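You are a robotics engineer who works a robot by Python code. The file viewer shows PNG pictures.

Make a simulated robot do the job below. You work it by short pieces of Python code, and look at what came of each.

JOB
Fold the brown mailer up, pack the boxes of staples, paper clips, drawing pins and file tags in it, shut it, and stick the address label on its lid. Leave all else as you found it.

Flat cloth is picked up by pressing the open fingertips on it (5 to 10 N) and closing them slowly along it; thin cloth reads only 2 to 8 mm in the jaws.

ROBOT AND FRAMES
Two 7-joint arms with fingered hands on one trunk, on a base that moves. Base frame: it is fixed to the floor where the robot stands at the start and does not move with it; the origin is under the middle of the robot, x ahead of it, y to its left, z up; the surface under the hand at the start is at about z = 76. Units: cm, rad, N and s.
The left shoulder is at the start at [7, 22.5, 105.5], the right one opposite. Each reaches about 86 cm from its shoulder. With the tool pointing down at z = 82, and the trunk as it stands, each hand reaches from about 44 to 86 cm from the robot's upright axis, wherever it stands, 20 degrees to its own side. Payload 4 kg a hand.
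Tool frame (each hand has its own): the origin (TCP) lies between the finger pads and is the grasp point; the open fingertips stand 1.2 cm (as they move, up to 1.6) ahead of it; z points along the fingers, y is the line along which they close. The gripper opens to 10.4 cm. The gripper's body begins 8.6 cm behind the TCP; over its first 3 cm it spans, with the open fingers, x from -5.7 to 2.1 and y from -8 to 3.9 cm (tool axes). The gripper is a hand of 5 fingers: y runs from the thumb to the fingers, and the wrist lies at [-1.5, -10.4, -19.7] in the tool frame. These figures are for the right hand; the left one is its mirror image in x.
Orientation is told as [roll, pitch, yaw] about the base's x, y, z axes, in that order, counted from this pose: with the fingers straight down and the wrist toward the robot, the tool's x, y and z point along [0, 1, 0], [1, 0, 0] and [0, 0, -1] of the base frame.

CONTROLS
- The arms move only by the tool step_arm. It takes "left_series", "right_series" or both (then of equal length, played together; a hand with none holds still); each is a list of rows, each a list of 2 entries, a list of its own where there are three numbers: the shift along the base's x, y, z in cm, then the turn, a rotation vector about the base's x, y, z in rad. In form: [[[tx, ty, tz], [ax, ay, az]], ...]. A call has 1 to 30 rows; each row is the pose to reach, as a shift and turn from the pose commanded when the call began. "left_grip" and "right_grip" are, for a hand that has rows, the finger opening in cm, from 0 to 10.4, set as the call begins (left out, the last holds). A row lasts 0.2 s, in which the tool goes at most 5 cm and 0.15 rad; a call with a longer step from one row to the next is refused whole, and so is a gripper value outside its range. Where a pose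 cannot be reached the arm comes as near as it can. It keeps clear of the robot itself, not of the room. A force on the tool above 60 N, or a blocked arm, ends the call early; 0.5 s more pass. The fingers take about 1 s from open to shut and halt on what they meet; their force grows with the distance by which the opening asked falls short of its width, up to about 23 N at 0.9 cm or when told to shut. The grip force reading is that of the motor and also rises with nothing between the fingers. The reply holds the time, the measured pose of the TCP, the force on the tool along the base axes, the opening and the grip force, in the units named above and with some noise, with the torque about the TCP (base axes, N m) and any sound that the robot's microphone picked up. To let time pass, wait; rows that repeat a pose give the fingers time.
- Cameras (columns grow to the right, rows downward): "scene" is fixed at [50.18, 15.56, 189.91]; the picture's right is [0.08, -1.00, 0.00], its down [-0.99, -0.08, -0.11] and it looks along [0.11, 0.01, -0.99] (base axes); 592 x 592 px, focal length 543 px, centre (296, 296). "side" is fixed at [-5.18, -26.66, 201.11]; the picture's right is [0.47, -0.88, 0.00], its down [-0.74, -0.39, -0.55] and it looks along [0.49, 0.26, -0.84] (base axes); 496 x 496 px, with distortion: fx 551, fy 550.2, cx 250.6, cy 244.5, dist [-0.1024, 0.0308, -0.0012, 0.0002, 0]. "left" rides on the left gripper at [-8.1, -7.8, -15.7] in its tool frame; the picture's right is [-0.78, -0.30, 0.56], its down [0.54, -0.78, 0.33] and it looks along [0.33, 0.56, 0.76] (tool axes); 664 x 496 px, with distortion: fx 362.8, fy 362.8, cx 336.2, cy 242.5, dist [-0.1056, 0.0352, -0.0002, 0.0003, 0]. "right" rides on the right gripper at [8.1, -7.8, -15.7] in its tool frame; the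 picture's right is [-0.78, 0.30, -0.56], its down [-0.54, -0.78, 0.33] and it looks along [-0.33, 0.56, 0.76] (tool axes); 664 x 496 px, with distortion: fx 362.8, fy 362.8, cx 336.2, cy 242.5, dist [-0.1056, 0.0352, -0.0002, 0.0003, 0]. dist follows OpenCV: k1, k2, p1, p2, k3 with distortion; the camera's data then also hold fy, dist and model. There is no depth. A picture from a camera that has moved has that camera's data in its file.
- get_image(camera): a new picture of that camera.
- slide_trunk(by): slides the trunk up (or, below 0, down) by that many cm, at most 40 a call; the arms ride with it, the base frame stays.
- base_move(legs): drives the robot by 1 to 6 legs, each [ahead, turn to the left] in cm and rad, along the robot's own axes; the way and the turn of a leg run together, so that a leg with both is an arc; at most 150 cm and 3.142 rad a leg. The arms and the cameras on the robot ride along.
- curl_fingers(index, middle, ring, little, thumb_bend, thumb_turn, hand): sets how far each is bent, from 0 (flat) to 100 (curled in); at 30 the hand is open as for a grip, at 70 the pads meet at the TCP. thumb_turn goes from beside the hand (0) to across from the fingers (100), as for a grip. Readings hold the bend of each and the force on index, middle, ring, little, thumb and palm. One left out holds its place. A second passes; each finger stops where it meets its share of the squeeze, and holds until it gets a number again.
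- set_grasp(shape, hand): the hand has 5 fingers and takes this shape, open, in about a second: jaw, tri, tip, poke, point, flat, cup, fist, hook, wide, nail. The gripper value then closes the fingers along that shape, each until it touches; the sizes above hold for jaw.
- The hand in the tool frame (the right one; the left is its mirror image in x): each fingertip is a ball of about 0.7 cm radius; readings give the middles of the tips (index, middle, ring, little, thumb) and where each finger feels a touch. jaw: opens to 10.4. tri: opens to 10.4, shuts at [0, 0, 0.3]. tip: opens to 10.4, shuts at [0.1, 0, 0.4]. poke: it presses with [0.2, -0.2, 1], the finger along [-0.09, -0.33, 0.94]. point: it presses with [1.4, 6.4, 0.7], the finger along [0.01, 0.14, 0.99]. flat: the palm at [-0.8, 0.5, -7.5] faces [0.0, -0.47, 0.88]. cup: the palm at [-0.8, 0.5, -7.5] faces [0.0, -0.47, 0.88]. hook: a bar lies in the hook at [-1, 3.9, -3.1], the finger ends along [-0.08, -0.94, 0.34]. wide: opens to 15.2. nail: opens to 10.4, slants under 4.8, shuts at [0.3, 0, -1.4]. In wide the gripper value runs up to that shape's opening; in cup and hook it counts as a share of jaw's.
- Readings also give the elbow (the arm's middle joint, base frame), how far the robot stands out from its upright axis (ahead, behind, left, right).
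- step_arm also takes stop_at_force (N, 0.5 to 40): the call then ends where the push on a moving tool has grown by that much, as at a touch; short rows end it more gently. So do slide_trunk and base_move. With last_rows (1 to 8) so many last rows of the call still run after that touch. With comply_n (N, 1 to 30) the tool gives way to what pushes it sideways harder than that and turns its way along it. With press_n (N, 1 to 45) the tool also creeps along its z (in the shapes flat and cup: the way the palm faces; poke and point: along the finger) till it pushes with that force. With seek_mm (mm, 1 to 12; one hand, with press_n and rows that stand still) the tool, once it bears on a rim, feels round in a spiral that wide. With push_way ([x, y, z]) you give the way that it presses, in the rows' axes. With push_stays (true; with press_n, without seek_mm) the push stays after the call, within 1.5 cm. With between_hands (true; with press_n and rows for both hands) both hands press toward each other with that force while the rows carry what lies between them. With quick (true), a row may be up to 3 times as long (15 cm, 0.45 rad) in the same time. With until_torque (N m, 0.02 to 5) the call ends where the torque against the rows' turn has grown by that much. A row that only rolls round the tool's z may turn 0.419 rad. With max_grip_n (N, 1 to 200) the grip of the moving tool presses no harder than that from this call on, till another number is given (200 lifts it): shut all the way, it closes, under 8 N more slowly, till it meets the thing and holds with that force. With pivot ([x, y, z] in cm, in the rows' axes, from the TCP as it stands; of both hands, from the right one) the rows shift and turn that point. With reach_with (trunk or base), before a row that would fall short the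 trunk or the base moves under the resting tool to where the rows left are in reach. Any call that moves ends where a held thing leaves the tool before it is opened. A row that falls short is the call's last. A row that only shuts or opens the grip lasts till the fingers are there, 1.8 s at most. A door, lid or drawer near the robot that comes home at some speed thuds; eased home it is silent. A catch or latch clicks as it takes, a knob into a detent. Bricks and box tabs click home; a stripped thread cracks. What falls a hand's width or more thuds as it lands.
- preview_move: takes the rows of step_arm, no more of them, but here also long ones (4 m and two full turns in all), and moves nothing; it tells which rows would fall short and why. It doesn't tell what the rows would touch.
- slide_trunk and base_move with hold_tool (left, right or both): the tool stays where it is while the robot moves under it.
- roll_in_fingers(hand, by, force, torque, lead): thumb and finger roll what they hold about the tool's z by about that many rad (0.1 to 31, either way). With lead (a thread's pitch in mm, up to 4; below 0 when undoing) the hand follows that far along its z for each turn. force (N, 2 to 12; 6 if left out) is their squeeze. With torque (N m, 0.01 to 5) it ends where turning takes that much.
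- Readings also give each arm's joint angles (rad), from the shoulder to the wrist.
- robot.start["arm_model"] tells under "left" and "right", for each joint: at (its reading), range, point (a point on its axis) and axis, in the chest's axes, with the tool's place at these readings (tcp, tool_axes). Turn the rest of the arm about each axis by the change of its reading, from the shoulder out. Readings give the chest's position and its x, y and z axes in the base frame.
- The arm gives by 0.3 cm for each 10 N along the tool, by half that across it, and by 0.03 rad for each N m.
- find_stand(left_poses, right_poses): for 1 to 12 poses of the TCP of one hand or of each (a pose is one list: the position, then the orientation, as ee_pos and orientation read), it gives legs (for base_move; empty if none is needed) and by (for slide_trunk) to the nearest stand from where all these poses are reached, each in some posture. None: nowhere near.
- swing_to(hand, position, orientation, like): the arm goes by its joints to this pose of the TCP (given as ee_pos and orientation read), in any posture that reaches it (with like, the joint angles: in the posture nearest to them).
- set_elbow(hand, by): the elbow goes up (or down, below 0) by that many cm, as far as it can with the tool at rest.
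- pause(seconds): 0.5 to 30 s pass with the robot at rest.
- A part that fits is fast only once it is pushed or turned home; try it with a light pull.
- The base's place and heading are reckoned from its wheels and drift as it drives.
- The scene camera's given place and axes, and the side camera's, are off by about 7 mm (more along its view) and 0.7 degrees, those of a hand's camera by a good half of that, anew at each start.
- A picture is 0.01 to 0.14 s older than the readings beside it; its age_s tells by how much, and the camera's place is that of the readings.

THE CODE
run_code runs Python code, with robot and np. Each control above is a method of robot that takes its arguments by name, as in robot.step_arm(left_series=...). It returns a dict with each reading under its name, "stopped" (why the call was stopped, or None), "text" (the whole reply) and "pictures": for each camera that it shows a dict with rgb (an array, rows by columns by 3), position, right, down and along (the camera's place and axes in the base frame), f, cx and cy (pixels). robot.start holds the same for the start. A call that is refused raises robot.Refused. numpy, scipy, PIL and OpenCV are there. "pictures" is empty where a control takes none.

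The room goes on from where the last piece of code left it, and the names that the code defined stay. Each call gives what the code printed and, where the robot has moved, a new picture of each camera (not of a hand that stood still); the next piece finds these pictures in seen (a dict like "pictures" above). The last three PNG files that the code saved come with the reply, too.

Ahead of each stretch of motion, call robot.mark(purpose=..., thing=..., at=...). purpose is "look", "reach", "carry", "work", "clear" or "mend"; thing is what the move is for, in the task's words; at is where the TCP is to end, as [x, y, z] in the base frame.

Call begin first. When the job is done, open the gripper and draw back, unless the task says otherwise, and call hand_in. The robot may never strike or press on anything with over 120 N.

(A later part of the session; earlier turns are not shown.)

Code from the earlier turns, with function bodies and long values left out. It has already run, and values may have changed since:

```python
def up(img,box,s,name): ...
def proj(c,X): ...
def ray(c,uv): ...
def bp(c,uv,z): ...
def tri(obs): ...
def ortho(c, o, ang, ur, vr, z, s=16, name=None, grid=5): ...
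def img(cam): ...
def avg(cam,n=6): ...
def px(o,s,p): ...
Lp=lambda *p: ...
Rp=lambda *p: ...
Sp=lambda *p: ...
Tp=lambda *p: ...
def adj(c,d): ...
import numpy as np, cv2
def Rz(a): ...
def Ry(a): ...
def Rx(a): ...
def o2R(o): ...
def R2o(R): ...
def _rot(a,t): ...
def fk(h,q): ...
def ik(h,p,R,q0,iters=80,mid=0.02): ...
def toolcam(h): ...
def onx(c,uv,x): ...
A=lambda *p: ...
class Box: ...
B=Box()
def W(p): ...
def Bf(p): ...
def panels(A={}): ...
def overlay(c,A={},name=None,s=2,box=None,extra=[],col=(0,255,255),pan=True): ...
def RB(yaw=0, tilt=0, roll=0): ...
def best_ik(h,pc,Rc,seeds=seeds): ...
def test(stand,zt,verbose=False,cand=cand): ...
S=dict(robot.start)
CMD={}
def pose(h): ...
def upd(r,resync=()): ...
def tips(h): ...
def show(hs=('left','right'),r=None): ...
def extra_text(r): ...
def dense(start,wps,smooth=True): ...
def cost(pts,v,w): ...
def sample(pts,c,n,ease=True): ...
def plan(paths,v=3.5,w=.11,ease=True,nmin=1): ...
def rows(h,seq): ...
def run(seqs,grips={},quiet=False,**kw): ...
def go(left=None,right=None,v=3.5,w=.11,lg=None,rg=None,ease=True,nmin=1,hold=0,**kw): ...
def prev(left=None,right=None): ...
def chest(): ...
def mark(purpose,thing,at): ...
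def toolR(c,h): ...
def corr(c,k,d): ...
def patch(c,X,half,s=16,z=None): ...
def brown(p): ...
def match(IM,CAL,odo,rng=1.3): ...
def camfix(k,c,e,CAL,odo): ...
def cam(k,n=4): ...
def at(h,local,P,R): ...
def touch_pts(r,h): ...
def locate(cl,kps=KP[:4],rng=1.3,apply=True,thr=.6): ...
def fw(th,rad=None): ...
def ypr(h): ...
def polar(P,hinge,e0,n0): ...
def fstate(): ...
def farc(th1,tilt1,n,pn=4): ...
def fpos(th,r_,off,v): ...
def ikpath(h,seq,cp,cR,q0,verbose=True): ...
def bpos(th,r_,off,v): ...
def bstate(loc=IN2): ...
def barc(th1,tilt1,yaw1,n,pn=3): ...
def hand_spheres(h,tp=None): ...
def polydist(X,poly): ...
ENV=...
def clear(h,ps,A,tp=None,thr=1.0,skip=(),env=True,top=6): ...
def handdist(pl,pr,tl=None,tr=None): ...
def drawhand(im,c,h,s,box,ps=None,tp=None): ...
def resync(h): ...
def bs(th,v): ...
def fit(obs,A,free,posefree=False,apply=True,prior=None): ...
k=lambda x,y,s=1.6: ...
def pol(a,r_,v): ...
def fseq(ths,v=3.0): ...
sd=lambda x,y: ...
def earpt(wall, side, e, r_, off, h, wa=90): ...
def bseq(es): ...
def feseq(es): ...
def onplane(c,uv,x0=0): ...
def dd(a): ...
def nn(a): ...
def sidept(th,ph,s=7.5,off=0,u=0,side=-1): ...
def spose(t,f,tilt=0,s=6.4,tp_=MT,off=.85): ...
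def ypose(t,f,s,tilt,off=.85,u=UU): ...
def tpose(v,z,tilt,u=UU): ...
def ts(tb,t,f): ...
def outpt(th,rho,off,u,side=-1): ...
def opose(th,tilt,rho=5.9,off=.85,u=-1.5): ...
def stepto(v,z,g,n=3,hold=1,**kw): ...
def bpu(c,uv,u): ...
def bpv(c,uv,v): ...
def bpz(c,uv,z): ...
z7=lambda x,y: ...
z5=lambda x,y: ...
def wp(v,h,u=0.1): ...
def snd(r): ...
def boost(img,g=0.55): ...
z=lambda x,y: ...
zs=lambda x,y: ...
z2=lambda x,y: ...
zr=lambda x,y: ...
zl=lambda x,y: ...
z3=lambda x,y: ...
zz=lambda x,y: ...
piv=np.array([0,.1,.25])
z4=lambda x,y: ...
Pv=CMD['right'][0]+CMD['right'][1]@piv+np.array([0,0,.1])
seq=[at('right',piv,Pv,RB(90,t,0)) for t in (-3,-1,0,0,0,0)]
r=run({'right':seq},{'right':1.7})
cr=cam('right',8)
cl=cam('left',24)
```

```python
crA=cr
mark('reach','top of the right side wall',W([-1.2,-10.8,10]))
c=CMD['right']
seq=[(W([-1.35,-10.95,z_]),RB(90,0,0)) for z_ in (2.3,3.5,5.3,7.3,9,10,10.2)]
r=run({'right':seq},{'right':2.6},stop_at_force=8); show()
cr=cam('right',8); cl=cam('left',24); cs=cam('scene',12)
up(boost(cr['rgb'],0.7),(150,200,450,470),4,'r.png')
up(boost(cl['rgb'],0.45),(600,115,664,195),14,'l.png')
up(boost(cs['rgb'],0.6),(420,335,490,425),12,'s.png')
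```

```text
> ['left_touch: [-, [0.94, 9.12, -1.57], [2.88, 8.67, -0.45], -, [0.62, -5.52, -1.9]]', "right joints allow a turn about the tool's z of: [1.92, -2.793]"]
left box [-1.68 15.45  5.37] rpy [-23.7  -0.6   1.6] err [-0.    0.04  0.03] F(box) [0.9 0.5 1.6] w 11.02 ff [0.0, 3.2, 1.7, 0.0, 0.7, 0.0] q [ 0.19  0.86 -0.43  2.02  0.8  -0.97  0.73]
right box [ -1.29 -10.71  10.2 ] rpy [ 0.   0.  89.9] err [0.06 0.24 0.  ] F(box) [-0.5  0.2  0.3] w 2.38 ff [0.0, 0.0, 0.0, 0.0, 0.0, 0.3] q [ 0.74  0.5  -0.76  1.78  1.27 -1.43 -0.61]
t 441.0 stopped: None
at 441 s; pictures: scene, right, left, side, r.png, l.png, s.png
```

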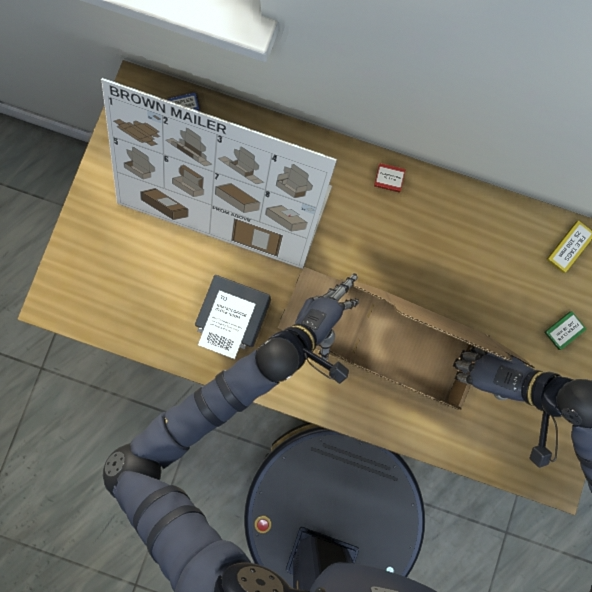

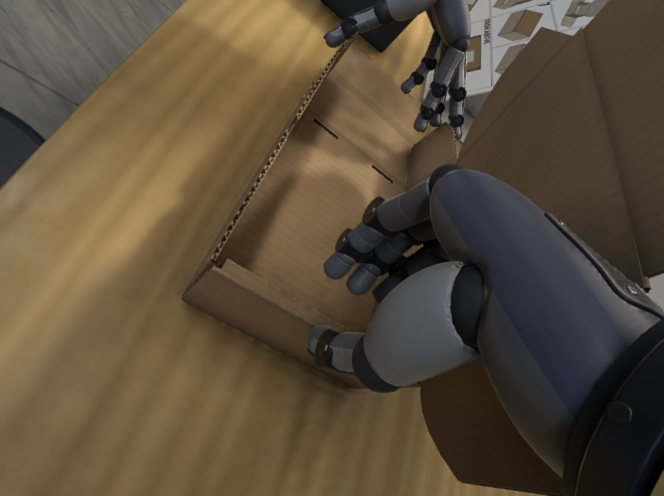

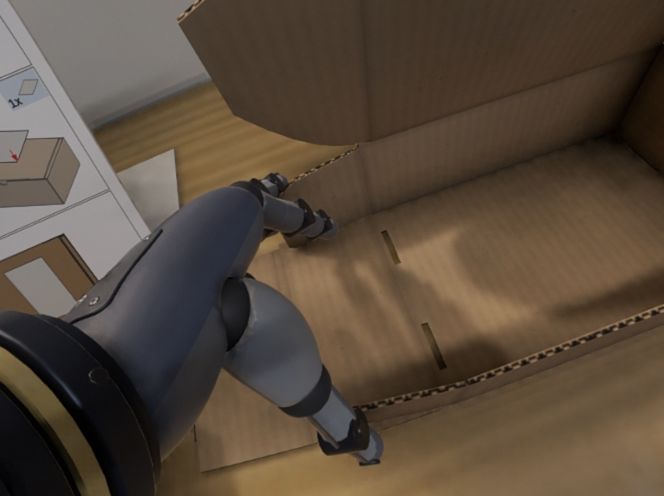

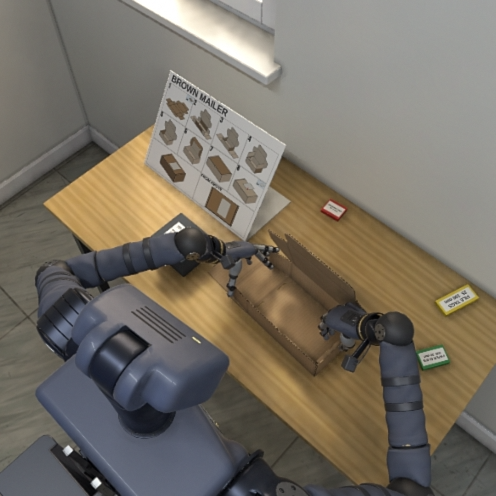

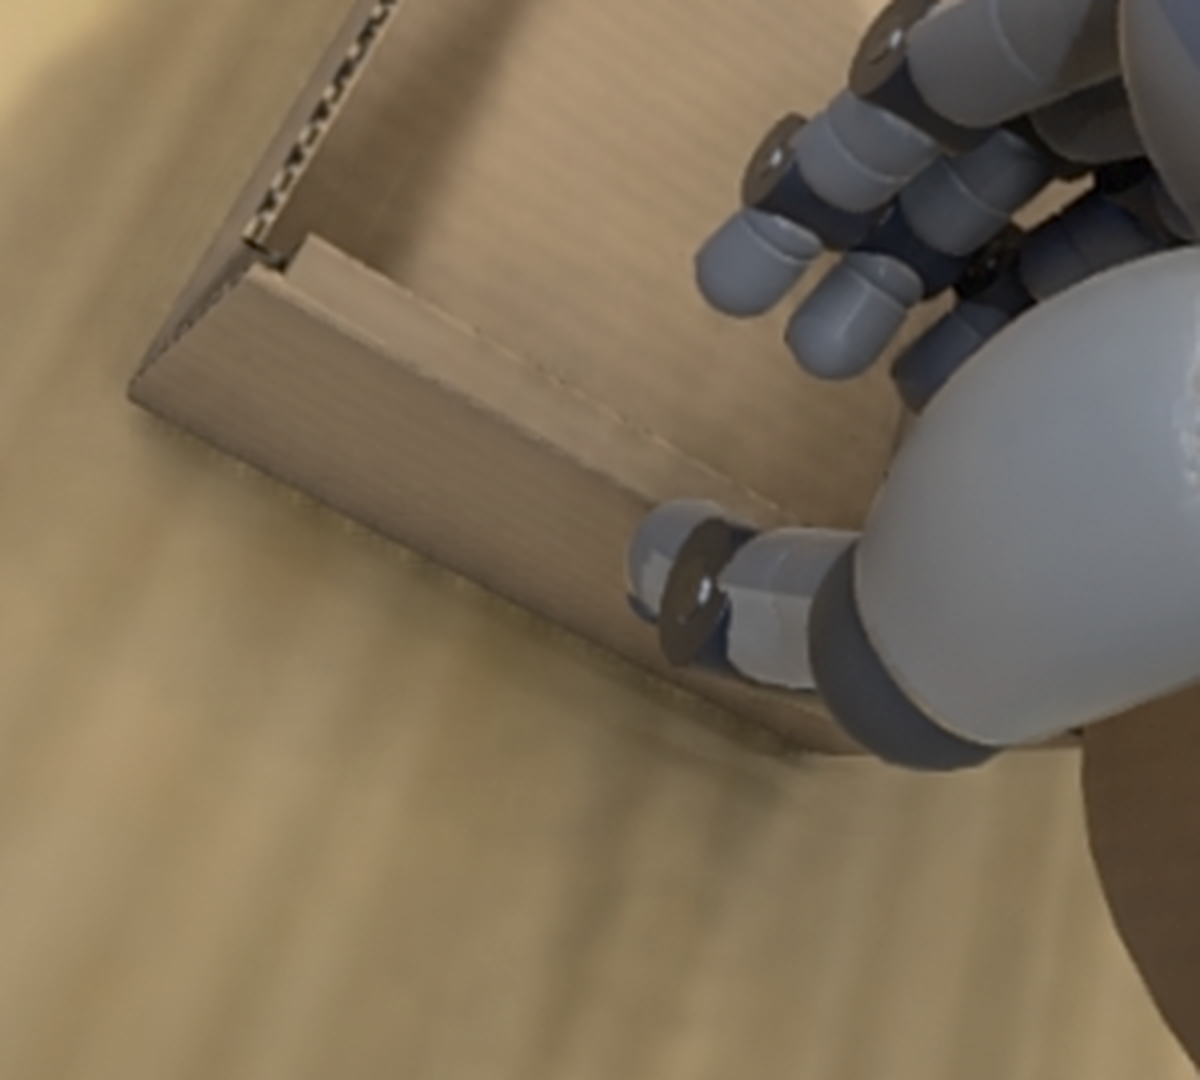

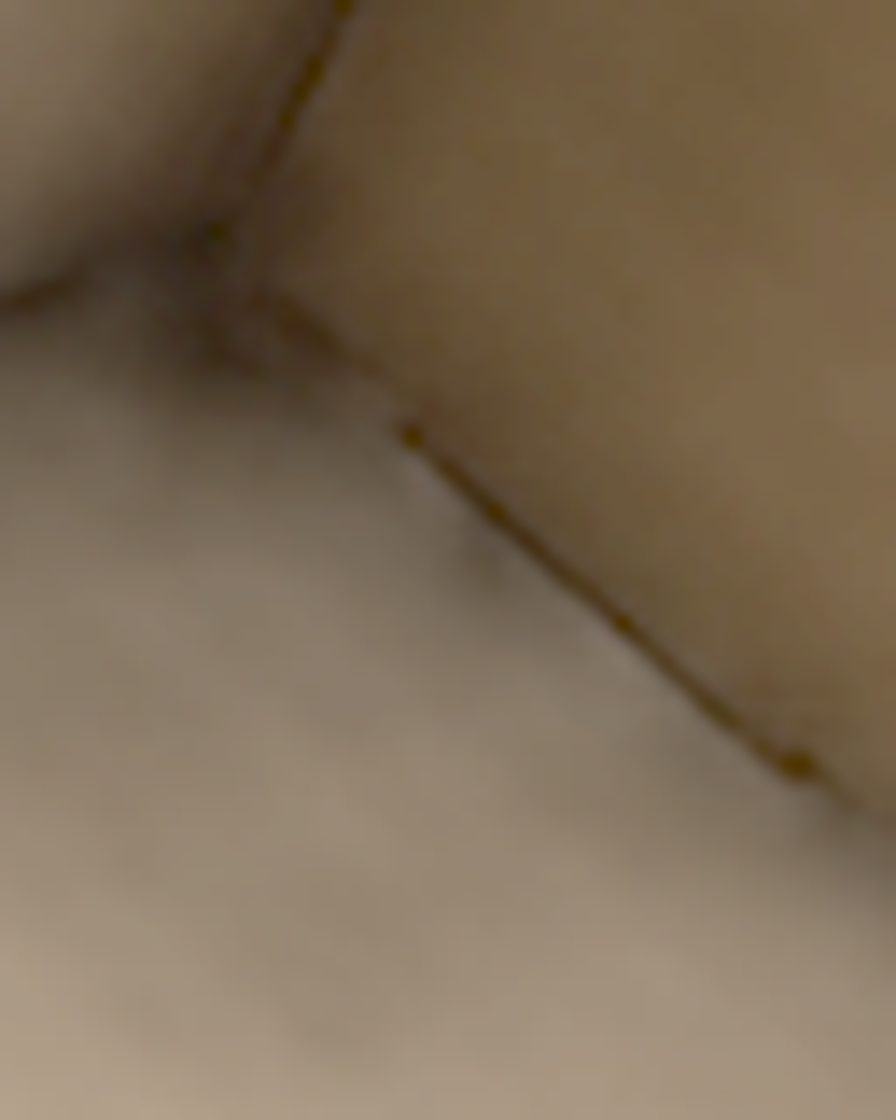

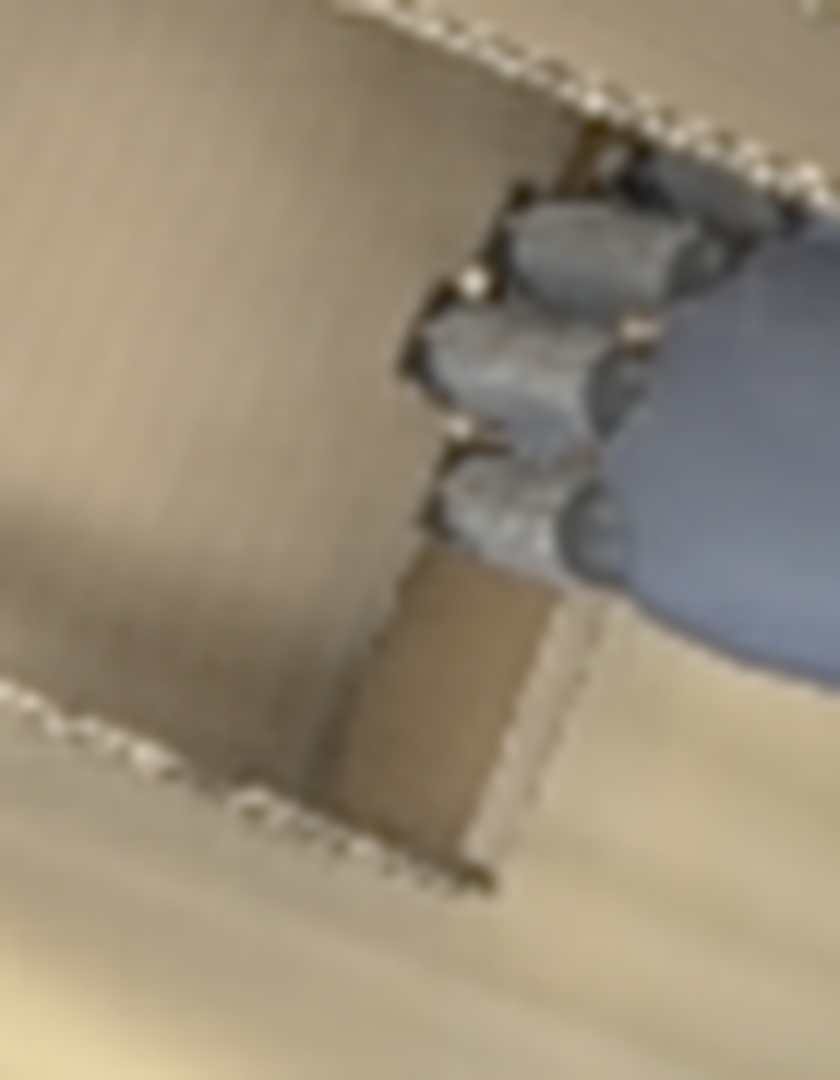

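```python
def slotpose(c,guess=None,side=1,apply=True,show_=False):
    # find both slots of one side as dark thin lines in an ortho patch; return centres in box frame
    res=[]
    for uc in (4.05,-4.05):
        us=np.arange(uc-3,uc+3,.04); vs=np.arange(side*11-1.6,side*11+1.6,.04)
        P=np.array([[W([u_,v_,0]) for v_ in vs] for u_ in us]).reshape(-1,3)
        uv=np.array([proj(c,p) for p in P]).reshape(len(us),len(vs),2).astype(np.float32)
        im=cv2.remap(np.asarray(c['rgb']).astype(np.float32),uv[...,0],uv[...,1],cv2.INTER_LINEAR)
        g=im[...,0]-im[...,2]*0+0; g=im.mean(2)
        bg=cv2.medianBlur(np.clip(g,0,255).astype(np.uint8),31).astype(float)
        d=np.clip((bg-g)/bg-.08,0,1)
        n,lab,st,ce=cv2.connectedComponentsWithStats((d>.03).astype(np.uint8))
        if n<2: return None
        i=1+np.argmax(st[1:,4]); ys,xs=np.nonzero(lab==i)
        res.append([(us[ys.min()]+us[ys.max()])/2, vs[xs].mean(), us[ys.max()]-us[ys.min()]])
    res=np.array(res); print('slots',np.round(res,2)); return res
for c in (cr,cl): slotpose(c)
zr=lambda x,y:(150+x/4-.38,200+y/4-.38)
print('corner',np.round(bpz(cr,zr(130,395),-.14),2),np.round(bpz(cr,zr(770,748),-.14),2))
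print('bridge inner edge',[np.round(bpz(cr,zr(*p),7.7),2) for p in [(312,233),(800,520)]],'outer',[np.round(bpz(cr,zr(*p),7.7),2) for p in [(283,277),(655,500)]])
zs=lambda x,y:(420+x/12-.46,335+y/12-.46)
print('scene',[np.round(bpz(cs,zs(*p),7.7),2) for p in [(460,860),(560,600),(515,840),(605,620)]],[np.round(bpz(cs,zs(*p),0),2) for p in [(335,790),(425,560)]])
print([np.round(bpz(cl,z4(*p),0),2) for p in [(410,435),(800,765)]])
```

```text
slots [[ 4.31 11.02  3.24]
 [-3.83 10.97  3.24]]
slots [[ 4.45 11.02  3.2 ]
 [-3.71 10.97  3.24]]
corner [ -7.26 -11.73  -0.14] [  7.18 -12.03  -0.14]
bridge inner edge [array([ -6.92, -10.88,   7.7 ]), array([  1.55, -10.85,   7.7 ])] outer [array([ -6.97, -11.63,   7.7 ]), array([ -0.85, -11.72,   7.7 ])]
scene [array([ -7.08, -10.84,   7.7 ]), array([ -2.56, -10.79,   7.7 ]), array([ -6.42, -11.54,   7.7 ]), array([ -2.57, -11.58,   7.7 ])] [array([ -6.57, -10.85,   0.  ]), array([ -2.28, -10.81,   0.  ])]
[array([  6.07, -10.82,   0.  ]), array([  3.1 , -10.93,   0.  ])]
at 441 s; pictures: none, as the robot has not moved
```

```python
B.o=W([.43,0,0]); B.a+=.65
p,R=pose('right'); tl=np.array(S['right_fingertips'],float); print(tl)
Rv=RB(90,0,0); loc=tl[1]
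mark('work','right side wall: press its tabs home',at('right',loc,W([-2.2,-11.05,8.4]),Rv)[0])
CMD['right']=pose('right')
p1=at('right',loc,W([-2.2,-11.05,9.3]),Rv); p2=at('right',loc,W([-2.2,-11.05,8.55]),Rv)
seq=dense(CMD['right'],[(p1[0],p1[1])]) if 0 else [(CMD['right'][0]+(p1[0]-CMD['right'][0])*f,Rv) for f in (.3,.7,1)]+[(0.5*(p1[0]+p2[0]),Rv),p2]
r=run({'right':seq},stop_at_force=4); show()
c=CMD['right']
r=run({'right':[c]*8},press_n=18); show(); print(snd(r), np.round([Bf(p) for p in tips('right')],2))
cr=cam('right',8); cl=cam('left',24)
up(boost(cr['rgb'],0.7),(150,150,450,420),4,'r.png')
up(boost(cl['rgb'],0.45),(600,115,664,195),14,'l.png')
```

```text
[[ 0.66  1.94  0.43]
 [-1.13  2.01  0.42]
 [-2.73  2.09 -0.02]
 [-4.17  2.32 -1.18]
 [ 0.04 -2.17  0.28]]
  > ['left_touch: [-, [1.02, 9.02, -1.52], [2.89, 8.7, -0.46], -, [0.77, -5.35, -1.8]]', 'right_touch: [[1.07, 2.03, 1.22], -, -, -, -]', "right joints allow a turn about the tool's z of: [1.92, -2.793]"]
left box [-1.98 15.47  5.38] rpy [-23.7  -0.6   0.9] err [-0.04  0.04  0.04] F(box) [-0.   0.1  1.7] w 10.52 ff [0.1, 3.0, 1.6, 0.1, 0.7, 0.0] q [ 0.19  0.86 -0.43  2.02  0.8  -0.97  0.73]
right box [ -3.42 -13.15   9.02] rpy [-0.1 -0.1 90.1] err [-0.09 -0.09  0.05] F(box) [-0.2  0.3  2. ] w 2.39 ff [2.3, 0.1, 0.0, 0.0, 0.0, 0.1] q [ 0.67  0.57 -0.74  1.85  1.29 -1.41 -0.64]
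t 442.9 stopped: None
  > ['left_mean force: [-0.09, -0.57, 1.59]', 'left_touch: [-, [0.98, 9.01, -1.49], [2.83, 8.69, -0.46], -, [0.84, -5.12, -1.75]]', 'right_mean force: [-0.02, 0.35, 7.51]', 'right_touch: [[0.98, 2.06, 1.26], -, -, -, -]', "right joints allow a turn about the tool's z of: [1.92, -2.793]", 'heard: click, click', 'stopped in row 3 (left hand): the held thing left the tool; the commanded pose is now the measured one']
left box [-1.93 15.48  5.4 ] rpy [-23.7  -0.6   0.9] err [-0.    0.04  0.06] F(box) [0.1 0.3 0.9] w 10.45 ff [0.1, 2.9, 1.6, 0.0, 0.9, 0.0] q [ 0.19  0.86 -0.43  2.02  0.8  -0.97  0.73]
right box [ -3.22 -13.11   9.04] rpy [-0.3 -0.9 89.9] err [0. 0. 0.] F(box) [-0.7 -0.2  1.6] w 2.51 ff [1.9, 0.0, 0.1, 0.0, 0.0, 0.0] q [ 0.67  0.57 -0.73  1.84  1.3  -1.4  -0.65]
t 443.9 stopped: stopped in row 3 (left hand): the held thing left the tool; the commanded pose is now the measured one
['heard: click, click'] [[ -3.88 -11.16   8.64]
 [ -2.09 -11.09   8.66]
 [ -0.49 -11.02   9.11]
 [  0.94 -10.81  10.28]
 [ -3.26 -15.28   8.73]]
at 444 s; pictures: scene, right, left, side, r.png, l.png
```

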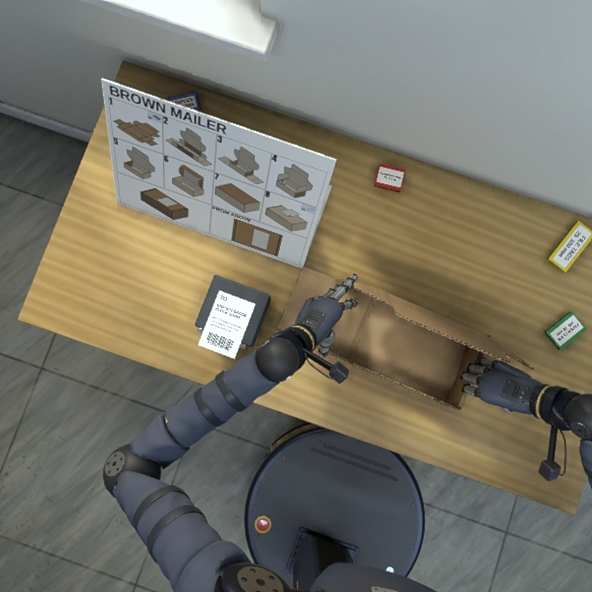

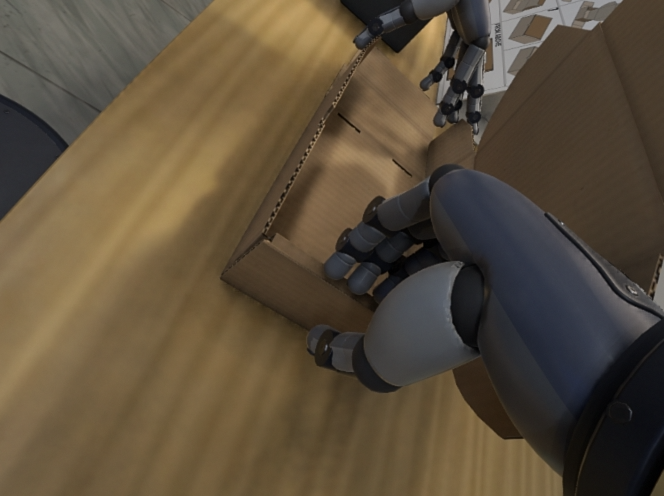

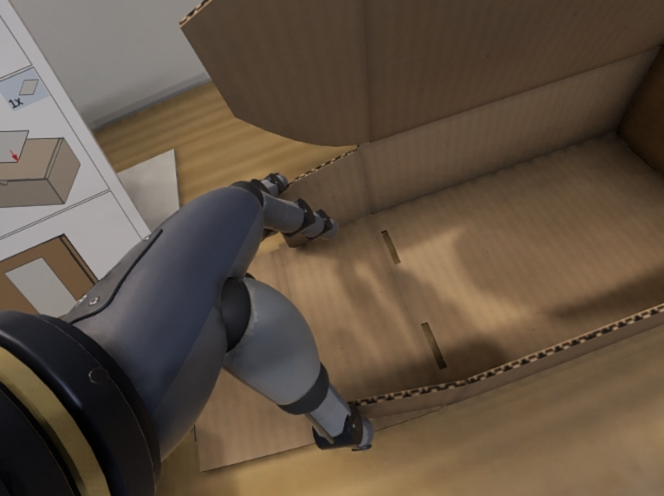

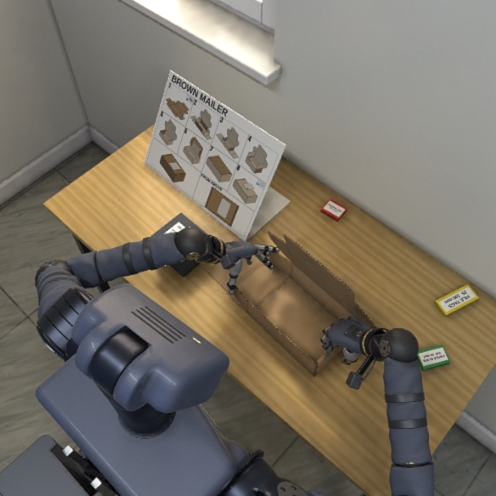

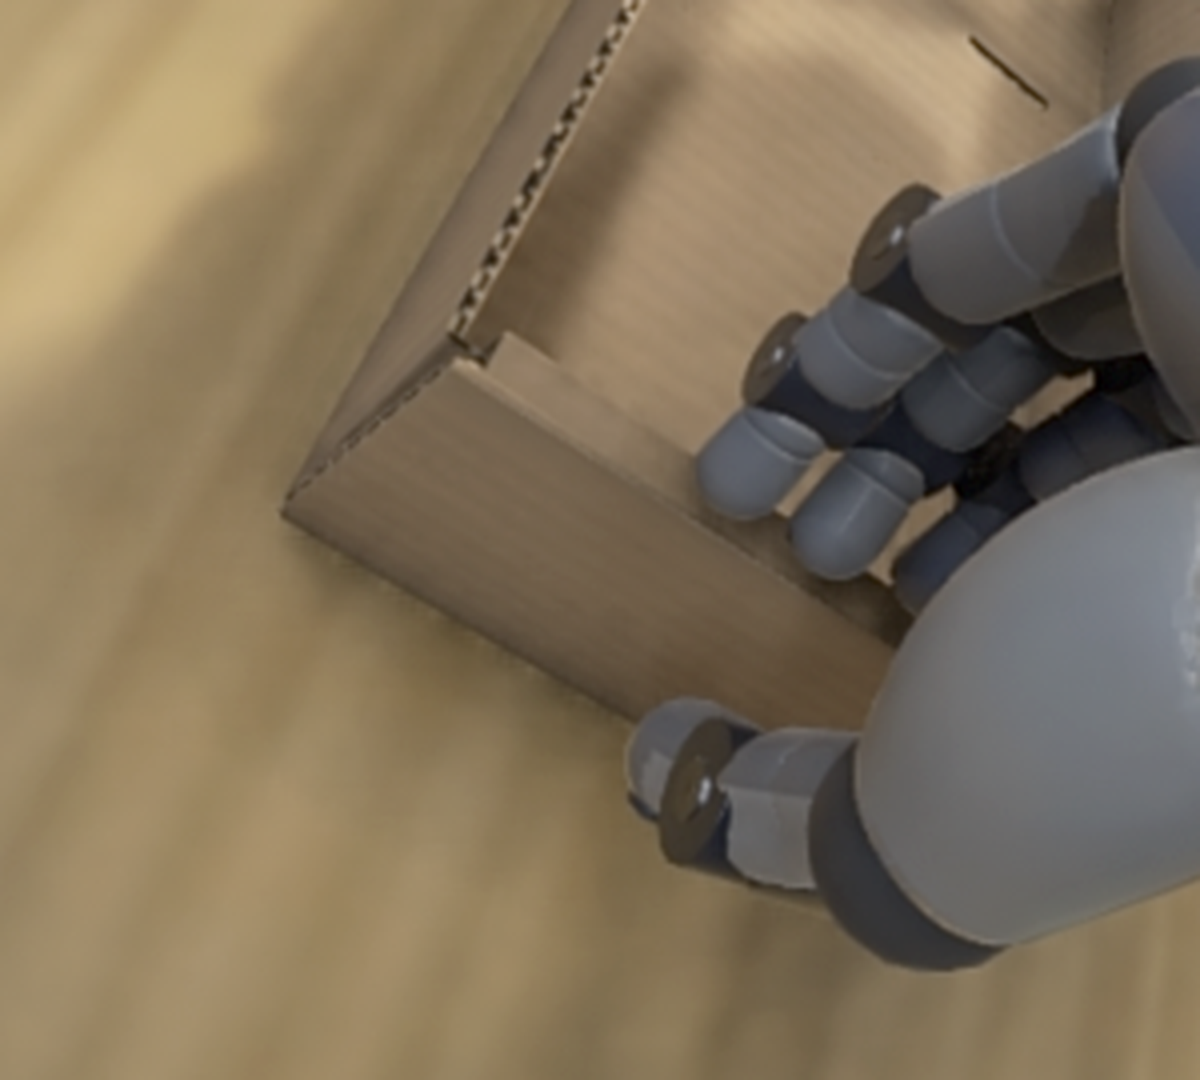

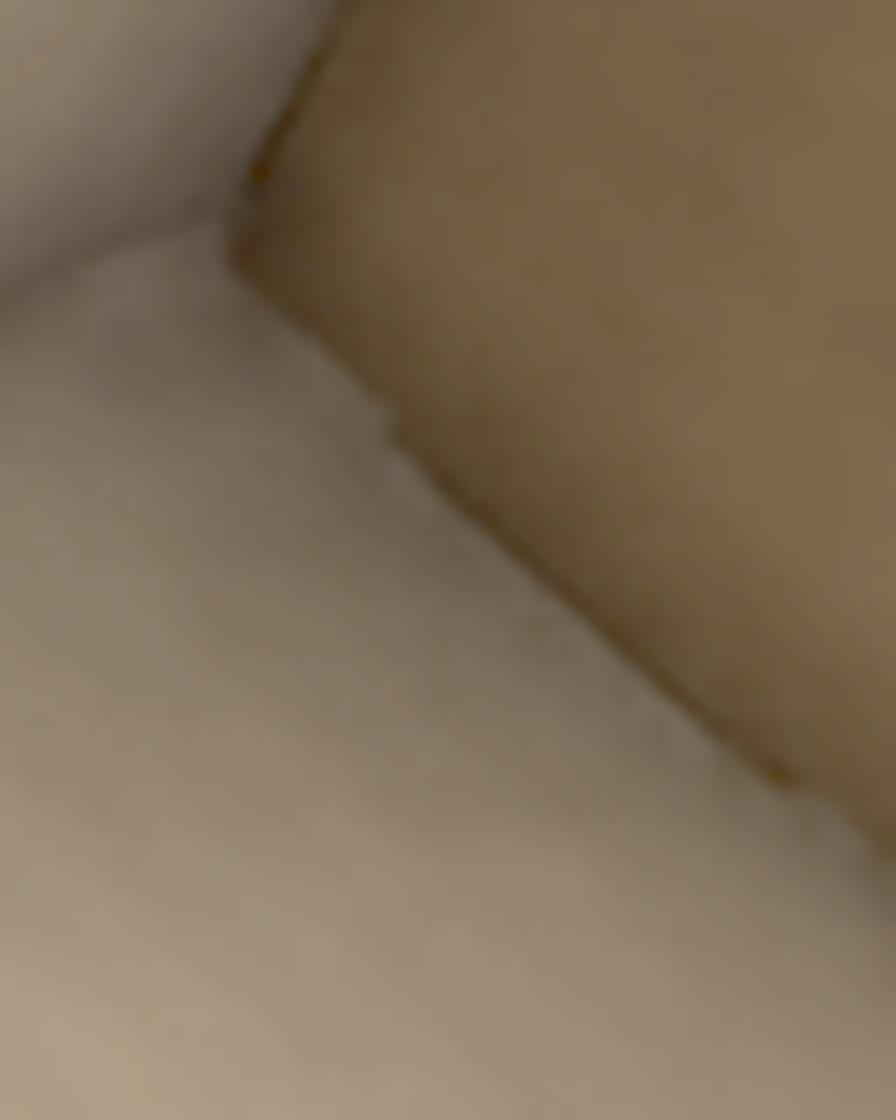

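```python
import linecache
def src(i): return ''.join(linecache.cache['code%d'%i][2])
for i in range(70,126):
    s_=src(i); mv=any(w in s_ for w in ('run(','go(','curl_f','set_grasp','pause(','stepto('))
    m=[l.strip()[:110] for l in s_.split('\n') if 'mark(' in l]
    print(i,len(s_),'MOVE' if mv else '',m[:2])
```

```text
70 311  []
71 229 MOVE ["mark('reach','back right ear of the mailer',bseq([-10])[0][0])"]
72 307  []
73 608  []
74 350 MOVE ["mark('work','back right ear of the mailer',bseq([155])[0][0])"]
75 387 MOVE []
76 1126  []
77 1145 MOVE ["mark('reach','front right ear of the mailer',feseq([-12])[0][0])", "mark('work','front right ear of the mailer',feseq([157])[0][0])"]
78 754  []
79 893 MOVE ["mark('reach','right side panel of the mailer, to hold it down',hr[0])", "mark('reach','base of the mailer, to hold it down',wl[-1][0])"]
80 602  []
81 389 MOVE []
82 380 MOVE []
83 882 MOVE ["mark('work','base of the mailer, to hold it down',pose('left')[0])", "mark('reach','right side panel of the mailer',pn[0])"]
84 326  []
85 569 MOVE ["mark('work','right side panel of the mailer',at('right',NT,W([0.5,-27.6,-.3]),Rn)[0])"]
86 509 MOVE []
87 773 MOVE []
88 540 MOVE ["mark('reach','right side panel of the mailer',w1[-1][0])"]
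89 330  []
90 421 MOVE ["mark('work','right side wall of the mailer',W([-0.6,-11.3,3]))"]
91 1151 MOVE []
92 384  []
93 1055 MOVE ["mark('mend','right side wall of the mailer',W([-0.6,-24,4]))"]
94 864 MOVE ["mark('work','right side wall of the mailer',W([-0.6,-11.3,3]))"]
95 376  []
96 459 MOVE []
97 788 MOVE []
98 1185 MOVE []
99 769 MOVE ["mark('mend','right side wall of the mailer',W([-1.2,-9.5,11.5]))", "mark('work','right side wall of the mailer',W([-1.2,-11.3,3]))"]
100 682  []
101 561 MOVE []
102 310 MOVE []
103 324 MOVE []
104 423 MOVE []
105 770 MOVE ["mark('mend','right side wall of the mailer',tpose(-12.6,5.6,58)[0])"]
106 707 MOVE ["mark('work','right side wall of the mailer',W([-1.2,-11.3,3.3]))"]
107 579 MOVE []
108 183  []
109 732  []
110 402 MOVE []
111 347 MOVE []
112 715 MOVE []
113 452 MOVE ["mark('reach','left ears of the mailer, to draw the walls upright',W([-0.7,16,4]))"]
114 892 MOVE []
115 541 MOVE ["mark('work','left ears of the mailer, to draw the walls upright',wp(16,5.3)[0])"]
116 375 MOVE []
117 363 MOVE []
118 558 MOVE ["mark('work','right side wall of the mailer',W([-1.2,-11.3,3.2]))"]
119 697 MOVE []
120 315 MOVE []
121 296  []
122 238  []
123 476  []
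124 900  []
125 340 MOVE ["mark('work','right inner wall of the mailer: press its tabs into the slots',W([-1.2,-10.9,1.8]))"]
at 444 s; pictures: none, as the robot has not moved
```

```python
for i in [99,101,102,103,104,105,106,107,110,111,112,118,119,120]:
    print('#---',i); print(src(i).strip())
import re
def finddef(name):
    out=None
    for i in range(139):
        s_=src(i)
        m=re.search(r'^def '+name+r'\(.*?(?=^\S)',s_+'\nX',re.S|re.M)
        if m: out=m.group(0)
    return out
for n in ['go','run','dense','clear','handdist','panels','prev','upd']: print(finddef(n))
```

```text
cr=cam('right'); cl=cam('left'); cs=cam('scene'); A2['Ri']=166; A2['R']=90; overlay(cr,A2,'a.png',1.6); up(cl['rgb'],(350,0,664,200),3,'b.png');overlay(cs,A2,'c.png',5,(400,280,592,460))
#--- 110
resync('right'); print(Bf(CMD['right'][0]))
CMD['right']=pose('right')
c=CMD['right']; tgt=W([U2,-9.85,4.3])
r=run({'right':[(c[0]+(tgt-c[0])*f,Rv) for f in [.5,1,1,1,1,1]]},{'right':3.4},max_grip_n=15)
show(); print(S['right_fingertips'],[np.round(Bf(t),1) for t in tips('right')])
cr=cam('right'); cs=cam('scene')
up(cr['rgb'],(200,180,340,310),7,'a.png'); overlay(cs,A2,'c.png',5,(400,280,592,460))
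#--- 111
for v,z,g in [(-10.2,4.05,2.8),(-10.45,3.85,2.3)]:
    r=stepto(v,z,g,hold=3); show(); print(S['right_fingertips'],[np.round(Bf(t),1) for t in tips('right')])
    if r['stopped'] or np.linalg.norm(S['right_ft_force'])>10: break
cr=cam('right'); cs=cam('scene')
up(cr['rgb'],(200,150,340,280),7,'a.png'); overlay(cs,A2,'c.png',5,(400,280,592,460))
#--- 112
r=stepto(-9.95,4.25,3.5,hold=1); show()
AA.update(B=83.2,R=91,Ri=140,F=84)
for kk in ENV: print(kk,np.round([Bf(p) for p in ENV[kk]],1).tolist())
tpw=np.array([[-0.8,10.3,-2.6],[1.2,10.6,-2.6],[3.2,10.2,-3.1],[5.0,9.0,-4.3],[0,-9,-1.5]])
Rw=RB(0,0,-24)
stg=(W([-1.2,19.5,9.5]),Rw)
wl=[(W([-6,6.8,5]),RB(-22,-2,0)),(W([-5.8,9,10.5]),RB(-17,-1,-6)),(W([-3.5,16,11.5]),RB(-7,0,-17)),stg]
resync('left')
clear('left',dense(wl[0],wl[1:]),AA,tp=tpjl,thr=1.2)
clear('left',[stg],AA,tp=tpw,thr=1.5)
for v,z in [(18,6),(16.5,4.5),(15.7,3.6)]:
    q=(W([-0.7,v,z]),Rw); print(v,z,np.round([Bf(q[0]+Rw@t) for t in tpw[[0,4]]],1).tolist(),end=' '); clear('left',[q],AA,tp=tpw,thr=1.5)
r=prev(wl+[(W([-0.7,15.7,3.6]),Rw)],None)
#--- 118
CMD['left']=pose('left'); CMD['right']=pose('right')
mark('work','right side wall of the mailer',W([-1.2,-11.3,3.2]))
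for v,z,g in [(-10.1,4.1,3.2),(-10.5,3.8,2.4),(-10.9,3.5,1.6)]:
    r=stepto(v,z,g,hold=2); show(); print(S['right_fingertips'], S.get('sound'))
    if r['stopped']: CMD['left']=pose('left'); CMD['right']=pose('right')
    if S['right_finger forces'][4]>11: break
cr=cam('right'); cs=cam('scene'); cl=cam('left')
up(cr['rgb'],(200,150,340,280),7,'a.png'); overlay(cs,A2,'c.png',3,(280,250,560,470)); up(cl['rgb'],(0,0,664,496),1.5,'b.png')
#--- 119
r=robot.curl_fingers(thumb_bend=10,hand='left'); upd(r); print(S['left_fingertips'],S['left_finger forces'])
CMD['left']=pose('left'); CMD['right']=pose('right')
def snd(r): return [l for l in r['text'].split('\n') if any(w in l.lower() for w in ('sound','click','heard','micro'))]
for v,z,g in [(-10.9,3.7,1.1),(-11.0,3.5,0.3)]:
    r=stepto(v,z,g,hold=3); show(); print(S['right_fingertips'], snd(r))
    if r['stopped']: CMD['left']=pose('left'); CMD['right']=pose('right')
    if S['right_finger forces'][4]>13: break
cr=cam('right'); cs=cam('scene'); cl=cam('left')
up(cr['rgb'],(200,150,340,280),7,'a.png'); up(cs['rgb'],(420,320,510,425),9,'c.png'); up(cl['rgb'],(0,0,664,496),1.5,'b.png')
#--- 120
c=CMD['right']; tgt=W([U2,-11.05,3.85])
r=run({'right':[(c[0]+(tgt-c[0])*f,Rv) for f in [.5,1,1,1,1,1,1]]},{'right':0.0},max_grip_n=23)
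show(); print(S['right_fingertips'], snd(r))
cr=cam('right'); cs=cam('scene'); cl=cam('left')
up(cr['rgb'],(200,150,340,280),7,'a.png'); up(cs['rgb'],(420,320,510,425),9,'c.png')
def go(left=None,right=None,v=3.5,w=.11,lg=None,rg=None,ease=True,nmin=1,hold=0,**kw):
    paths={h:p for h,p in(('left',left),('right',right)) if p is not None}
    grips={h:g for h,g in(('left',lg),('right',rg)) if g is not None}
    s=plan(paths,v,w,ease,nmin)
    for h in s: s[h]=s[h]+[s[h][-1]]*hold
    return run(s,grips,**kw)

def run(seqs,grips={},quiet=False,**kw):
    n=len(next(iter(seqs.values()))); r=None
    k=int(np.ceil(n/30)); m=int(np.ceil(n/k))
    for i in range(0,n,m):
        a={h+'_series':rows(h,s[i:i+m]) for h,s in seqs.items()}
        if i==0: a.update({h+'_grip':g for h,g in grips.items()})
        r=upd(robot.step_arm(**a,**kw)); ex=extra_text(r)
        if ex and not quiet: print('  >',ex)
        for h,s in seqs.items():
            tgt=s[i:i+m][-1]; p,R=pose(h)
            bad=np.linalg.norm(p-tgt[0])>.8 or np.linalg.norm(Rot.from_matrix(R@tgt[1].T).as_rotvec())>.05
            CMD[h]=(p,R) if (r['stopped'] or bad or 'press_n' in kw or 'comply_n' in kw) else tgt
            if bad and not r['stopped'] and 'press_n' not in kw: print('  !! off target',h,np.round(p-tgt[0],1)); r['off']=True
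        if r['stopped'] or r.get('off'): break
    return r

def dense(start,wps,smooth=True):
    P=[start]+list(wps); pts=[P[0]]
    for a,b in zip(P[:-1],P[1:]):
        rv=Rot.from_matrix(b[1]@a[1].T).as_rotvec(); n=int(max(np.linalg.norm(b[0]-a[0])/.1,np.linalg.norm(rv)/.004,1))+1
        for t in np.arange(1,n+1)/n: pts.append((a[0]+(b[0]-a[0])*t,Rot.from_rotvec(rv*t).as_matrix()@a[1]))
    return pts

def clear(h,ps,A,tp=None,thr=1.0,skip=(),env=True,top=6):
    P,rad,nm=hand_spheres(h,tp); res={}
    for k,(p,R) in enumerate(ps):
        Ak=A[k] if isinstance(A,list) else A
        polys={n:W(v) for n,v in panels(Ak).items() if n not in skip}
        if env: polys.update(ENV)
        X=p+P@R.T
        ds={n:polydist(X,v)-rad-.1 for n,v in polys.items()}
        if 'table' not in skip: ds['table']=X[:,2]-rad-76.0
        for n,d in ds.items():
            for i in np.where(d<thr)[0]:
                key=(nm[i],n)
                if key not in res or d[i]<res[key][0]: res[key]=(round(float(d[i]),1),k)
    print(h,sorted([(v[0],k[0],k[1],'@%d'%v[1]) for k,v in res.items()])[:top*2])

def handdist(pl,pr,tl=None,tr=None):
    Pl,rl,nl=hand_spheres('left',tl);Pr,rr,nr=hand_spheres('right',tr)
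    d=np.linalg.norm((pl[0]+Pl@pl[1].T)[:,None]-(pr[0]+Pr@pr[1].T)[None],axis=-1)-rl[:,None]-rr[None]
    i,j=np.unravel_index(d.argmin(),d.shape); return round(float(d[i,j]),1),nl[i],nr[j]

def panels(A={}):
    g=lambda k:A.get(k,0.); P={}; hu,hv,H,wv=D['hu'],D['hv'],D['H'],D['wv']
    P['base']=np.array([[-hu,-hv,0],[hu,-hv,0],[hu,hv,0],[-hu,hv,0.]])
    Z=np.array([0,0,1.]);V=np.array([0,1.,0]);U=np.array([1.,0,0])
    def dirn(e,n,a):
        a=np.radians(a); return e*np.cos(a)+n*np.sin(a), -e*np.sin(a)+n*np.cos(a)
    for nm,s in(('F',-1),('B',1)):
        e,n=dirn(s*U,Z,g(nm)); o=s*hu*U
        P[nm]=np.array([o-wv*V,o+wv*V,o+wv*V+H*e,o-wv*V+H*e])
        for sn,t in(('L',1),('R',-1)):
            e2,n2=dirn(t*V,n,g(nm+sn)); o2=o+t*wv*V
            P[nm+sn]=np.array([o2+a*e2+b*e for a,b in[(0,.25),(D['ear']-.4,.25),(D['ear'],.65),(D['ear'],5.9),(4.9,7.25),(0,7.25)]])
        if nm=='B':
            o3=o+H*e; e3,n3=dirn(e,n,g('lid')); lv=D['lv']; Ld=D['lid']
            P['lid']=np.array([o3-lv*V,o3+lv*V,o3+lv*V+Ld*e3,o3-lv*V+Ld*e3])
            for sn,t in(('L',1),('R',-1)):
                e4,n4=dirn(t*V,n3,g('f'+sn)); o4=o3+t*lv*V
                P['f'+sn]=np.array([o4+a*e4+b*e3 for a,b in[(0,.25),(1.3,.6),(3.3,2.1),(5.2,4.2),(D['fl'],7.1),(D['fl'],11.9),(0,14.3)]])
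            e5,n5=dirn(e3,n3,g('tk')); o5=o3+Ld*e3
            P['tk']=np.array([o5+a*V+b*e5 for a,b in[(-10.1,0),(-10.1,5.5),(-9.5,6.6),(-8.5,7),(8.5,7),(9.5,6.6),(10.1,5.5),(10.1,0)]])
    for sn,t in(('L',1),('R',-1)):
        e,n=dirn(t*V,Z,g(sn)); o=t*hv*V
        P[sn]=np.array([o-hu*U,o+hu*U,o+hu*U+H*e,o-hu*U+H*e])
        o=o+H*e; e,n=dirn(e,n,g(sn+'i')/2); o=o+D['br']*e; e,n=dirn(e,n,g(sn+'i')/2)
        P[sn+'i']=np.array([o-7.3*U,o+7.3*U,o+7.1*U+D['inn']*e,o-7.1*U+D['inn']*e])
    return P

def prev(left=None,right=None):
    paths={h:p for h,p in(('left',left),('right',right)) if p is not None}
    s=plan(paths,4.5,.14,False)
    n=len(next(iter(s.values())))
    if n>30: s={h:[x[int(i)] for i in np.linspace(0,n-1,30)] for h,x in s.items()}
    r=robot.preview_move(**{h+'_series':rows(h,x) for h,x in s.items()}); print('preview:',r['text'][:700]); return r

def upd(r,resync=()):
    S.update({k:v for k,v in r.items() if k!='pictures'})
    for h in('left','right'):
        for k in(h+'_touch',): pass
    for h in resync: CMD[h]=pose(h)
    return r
at 444 s; pictures: none, as the robot has not moved
```

```python
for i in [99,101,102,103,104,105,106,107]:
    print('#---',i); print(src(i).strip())
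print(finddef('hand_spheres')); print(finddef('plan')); print({k_:np.round([Bf(p) for p in v_],1).tolist() for k_,v_ in ENV.items()})
```

```text
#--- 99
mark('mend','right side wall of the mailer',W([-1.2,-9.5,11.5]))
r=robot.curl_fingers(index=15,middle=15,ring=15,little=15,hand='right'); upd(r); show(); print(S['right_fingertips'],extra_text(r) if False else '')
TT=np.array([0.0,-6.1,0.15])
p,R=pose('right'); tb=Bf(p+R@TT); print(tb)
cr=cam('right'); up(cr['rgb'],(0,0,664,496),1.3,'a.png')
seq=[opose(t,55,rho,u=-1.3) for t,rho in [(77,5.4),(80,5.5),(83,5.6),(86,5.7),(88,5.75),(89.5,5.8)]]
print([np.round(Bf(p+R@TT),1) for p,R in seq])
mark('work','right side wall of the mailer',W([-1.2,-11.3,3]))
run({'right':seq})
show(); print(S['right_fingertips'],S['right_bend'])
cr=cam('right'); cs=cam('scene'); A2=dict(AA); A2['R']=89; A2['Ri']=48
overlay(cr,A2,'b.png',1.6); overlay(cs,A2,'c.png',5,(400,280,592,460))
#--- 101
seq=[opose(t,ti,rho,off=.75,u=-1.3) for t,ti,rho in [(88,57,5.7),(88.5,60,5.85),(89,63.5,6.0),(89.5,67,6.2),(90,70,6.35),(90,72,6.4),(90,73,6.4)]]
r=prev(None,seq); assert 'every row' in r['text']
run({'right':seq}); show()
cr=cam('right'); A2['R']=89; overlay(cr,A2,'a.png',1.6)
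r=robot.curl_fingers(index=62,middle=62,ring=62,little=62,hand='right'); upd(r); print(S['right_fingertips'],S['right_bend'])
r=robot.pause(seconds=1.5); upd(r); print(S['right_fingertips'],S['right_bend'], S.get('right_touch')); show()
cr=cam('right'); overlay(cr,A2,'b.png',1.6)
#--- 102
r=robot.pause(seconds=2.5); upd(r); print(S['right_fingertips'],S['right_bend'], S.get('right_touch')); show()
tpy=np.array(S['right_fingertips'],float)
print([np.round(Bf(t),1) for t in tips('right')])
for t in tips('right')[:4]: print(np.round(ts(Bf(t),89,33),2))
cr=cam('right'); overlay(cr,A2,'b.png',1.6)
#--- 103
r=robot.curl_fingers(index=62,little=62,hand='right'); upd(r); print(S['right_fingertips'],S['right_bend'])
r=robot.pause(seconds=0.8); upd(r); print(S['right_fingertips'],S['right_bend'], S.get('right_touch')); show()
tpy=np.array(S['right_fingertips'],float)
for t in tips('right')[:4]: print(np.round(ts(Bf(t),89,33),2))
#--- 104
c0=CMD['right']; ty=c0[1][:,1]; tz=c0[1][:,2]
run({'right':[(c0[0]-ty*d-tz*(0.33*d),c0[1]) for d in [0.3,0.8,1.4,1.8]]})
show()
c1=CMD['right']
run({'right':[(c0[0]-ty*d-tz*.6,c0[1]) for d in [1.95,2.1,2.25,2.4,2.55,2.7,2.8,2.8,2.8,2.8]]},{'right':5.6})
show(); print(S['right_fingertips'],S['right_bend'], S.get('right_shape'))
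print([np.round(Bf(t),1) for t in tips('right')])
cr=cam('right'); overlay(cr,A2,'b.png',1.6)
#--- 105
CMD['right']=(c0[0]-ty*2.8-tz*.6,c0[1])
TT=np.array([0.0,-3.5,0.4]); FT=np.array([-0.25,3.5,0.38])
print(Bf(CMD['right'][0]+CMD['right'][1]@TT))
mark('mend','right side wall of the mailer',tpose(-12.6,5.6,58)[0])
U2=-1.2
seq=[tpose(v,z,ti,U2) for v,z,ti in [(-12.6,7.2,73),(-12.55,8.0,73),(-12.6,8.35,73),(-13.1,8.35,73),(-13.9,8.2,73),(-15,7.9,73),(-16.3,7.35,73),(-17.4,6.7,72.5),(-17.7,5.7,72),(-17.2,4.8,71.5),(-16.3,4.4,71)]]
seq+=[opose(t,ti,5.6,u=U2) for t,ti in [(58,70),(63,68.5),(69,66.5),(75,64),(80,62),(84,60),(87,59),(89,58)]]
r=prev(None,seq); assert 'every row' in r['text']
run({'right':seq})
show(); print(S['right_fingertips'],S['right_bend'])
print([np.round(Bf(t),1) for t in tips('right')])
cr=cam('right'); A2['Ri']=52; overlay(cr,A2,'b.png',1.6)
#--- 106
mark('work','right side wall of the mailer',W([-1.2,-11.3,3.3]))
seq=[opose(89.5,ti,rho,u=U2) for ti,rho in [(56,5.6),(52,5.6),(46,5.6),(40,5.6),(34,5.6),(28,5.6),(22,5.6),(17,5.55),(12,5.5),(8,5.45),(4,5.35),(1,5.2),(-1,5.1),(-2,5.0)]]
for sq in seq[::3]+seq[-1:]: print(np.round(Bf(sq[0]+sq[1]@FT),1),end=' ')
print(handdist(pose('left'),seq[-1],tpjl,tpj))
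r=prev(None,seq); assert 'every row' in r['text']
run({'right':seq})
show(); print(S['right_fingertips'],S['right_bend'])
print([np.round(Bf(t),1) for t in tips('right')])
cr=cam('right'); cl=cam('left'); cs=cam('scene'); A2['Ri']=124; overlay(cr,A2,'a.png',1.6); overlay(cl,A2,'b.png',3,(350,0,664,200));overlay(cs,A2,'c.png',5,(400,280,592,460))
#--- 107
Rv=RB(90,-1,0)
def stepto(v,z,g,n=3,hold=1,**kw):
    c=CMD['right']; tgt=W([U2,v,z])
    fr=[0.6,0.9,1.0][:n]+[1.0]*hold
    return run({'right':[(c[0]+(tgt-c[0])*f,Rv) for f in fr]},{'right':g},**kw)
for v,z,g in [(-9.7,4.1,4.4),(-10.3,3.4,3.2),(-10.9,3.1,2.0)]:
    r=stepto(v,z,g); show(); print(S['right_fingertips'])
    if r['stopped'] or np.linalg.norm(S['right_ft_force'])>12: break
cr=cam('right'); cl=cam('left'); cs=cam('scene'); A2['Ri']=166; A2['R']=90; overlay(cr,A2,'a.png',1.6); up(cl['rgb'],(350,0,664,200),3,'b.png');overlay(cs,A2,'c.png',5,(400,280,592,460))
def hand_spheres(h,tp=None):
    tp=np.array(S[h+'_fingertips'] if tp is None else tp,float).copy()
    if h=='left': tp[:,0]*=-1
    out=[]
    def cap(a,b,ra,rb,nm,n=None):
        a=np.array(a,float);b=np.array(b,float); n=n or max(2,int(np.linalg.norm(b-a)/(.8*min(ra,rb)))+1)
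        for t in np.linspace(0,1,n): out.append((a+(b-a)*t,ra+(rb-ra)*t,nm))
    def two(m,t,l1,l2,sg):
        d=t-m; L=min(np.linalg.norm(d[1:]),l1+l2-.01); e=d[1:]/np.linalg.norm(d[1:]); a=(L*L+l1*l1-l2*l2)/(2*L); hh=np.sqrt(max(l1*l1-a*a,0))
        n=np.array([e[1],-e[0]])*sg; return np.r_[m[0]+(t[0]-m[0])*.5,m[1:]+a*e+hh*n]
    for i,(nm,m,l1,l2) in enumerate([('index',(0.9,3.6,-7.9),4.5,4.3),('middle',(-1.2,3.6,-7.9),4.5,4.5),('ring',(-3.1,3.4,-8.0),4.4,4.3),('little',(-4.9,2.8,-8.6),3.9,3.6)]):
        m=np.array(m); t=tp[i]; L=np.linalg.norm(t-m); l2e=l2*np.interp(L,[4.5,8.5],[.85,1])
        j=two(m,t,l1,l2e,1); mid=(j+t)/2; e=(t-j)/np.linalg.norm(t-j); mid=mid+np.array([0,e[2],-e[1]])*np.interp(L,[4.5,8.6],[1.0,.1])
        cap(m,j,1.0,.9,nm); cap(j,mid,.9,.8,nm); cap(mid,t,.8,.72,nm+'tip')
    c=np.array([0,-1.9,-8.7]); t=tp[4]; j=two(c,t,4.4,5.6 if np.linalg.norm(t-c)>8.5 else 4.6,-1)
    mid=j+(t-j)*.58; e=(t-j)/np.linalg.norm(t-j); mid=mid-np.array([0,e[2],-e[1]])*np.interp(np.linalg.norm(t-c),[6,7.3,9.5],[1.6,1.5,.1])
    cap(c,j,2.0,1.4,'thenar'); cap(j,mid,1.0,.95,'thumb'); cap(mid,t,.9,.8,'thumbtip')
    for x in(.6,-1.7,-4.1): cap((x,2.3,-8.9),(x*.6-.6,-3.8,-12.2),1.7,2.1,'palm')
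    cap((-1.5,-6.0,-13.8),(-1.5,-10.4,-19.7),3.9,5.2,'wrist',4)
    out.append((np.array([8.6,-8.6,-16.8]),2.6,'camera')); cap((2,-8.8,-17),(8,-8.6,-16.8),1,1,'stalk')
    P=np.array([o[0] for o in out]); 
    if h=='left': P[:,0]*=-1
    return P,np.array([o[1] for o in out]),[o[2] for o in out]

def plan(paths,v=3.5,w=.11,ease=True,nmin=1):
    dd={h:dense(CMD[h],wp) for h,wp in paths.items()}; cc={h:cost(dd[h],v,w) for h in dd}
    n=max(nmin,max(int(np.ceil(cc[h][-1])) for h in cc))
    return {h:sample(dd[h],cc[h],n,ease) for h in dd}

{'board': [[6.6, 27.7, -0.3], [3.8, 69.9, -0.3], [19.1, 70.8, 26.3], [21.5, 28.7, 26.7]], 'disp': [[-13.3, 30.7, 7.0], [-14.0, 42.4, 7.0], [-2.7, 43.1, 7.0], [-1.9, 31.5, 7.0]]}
at 444 s; pictures: none, as the robot has not moved
```

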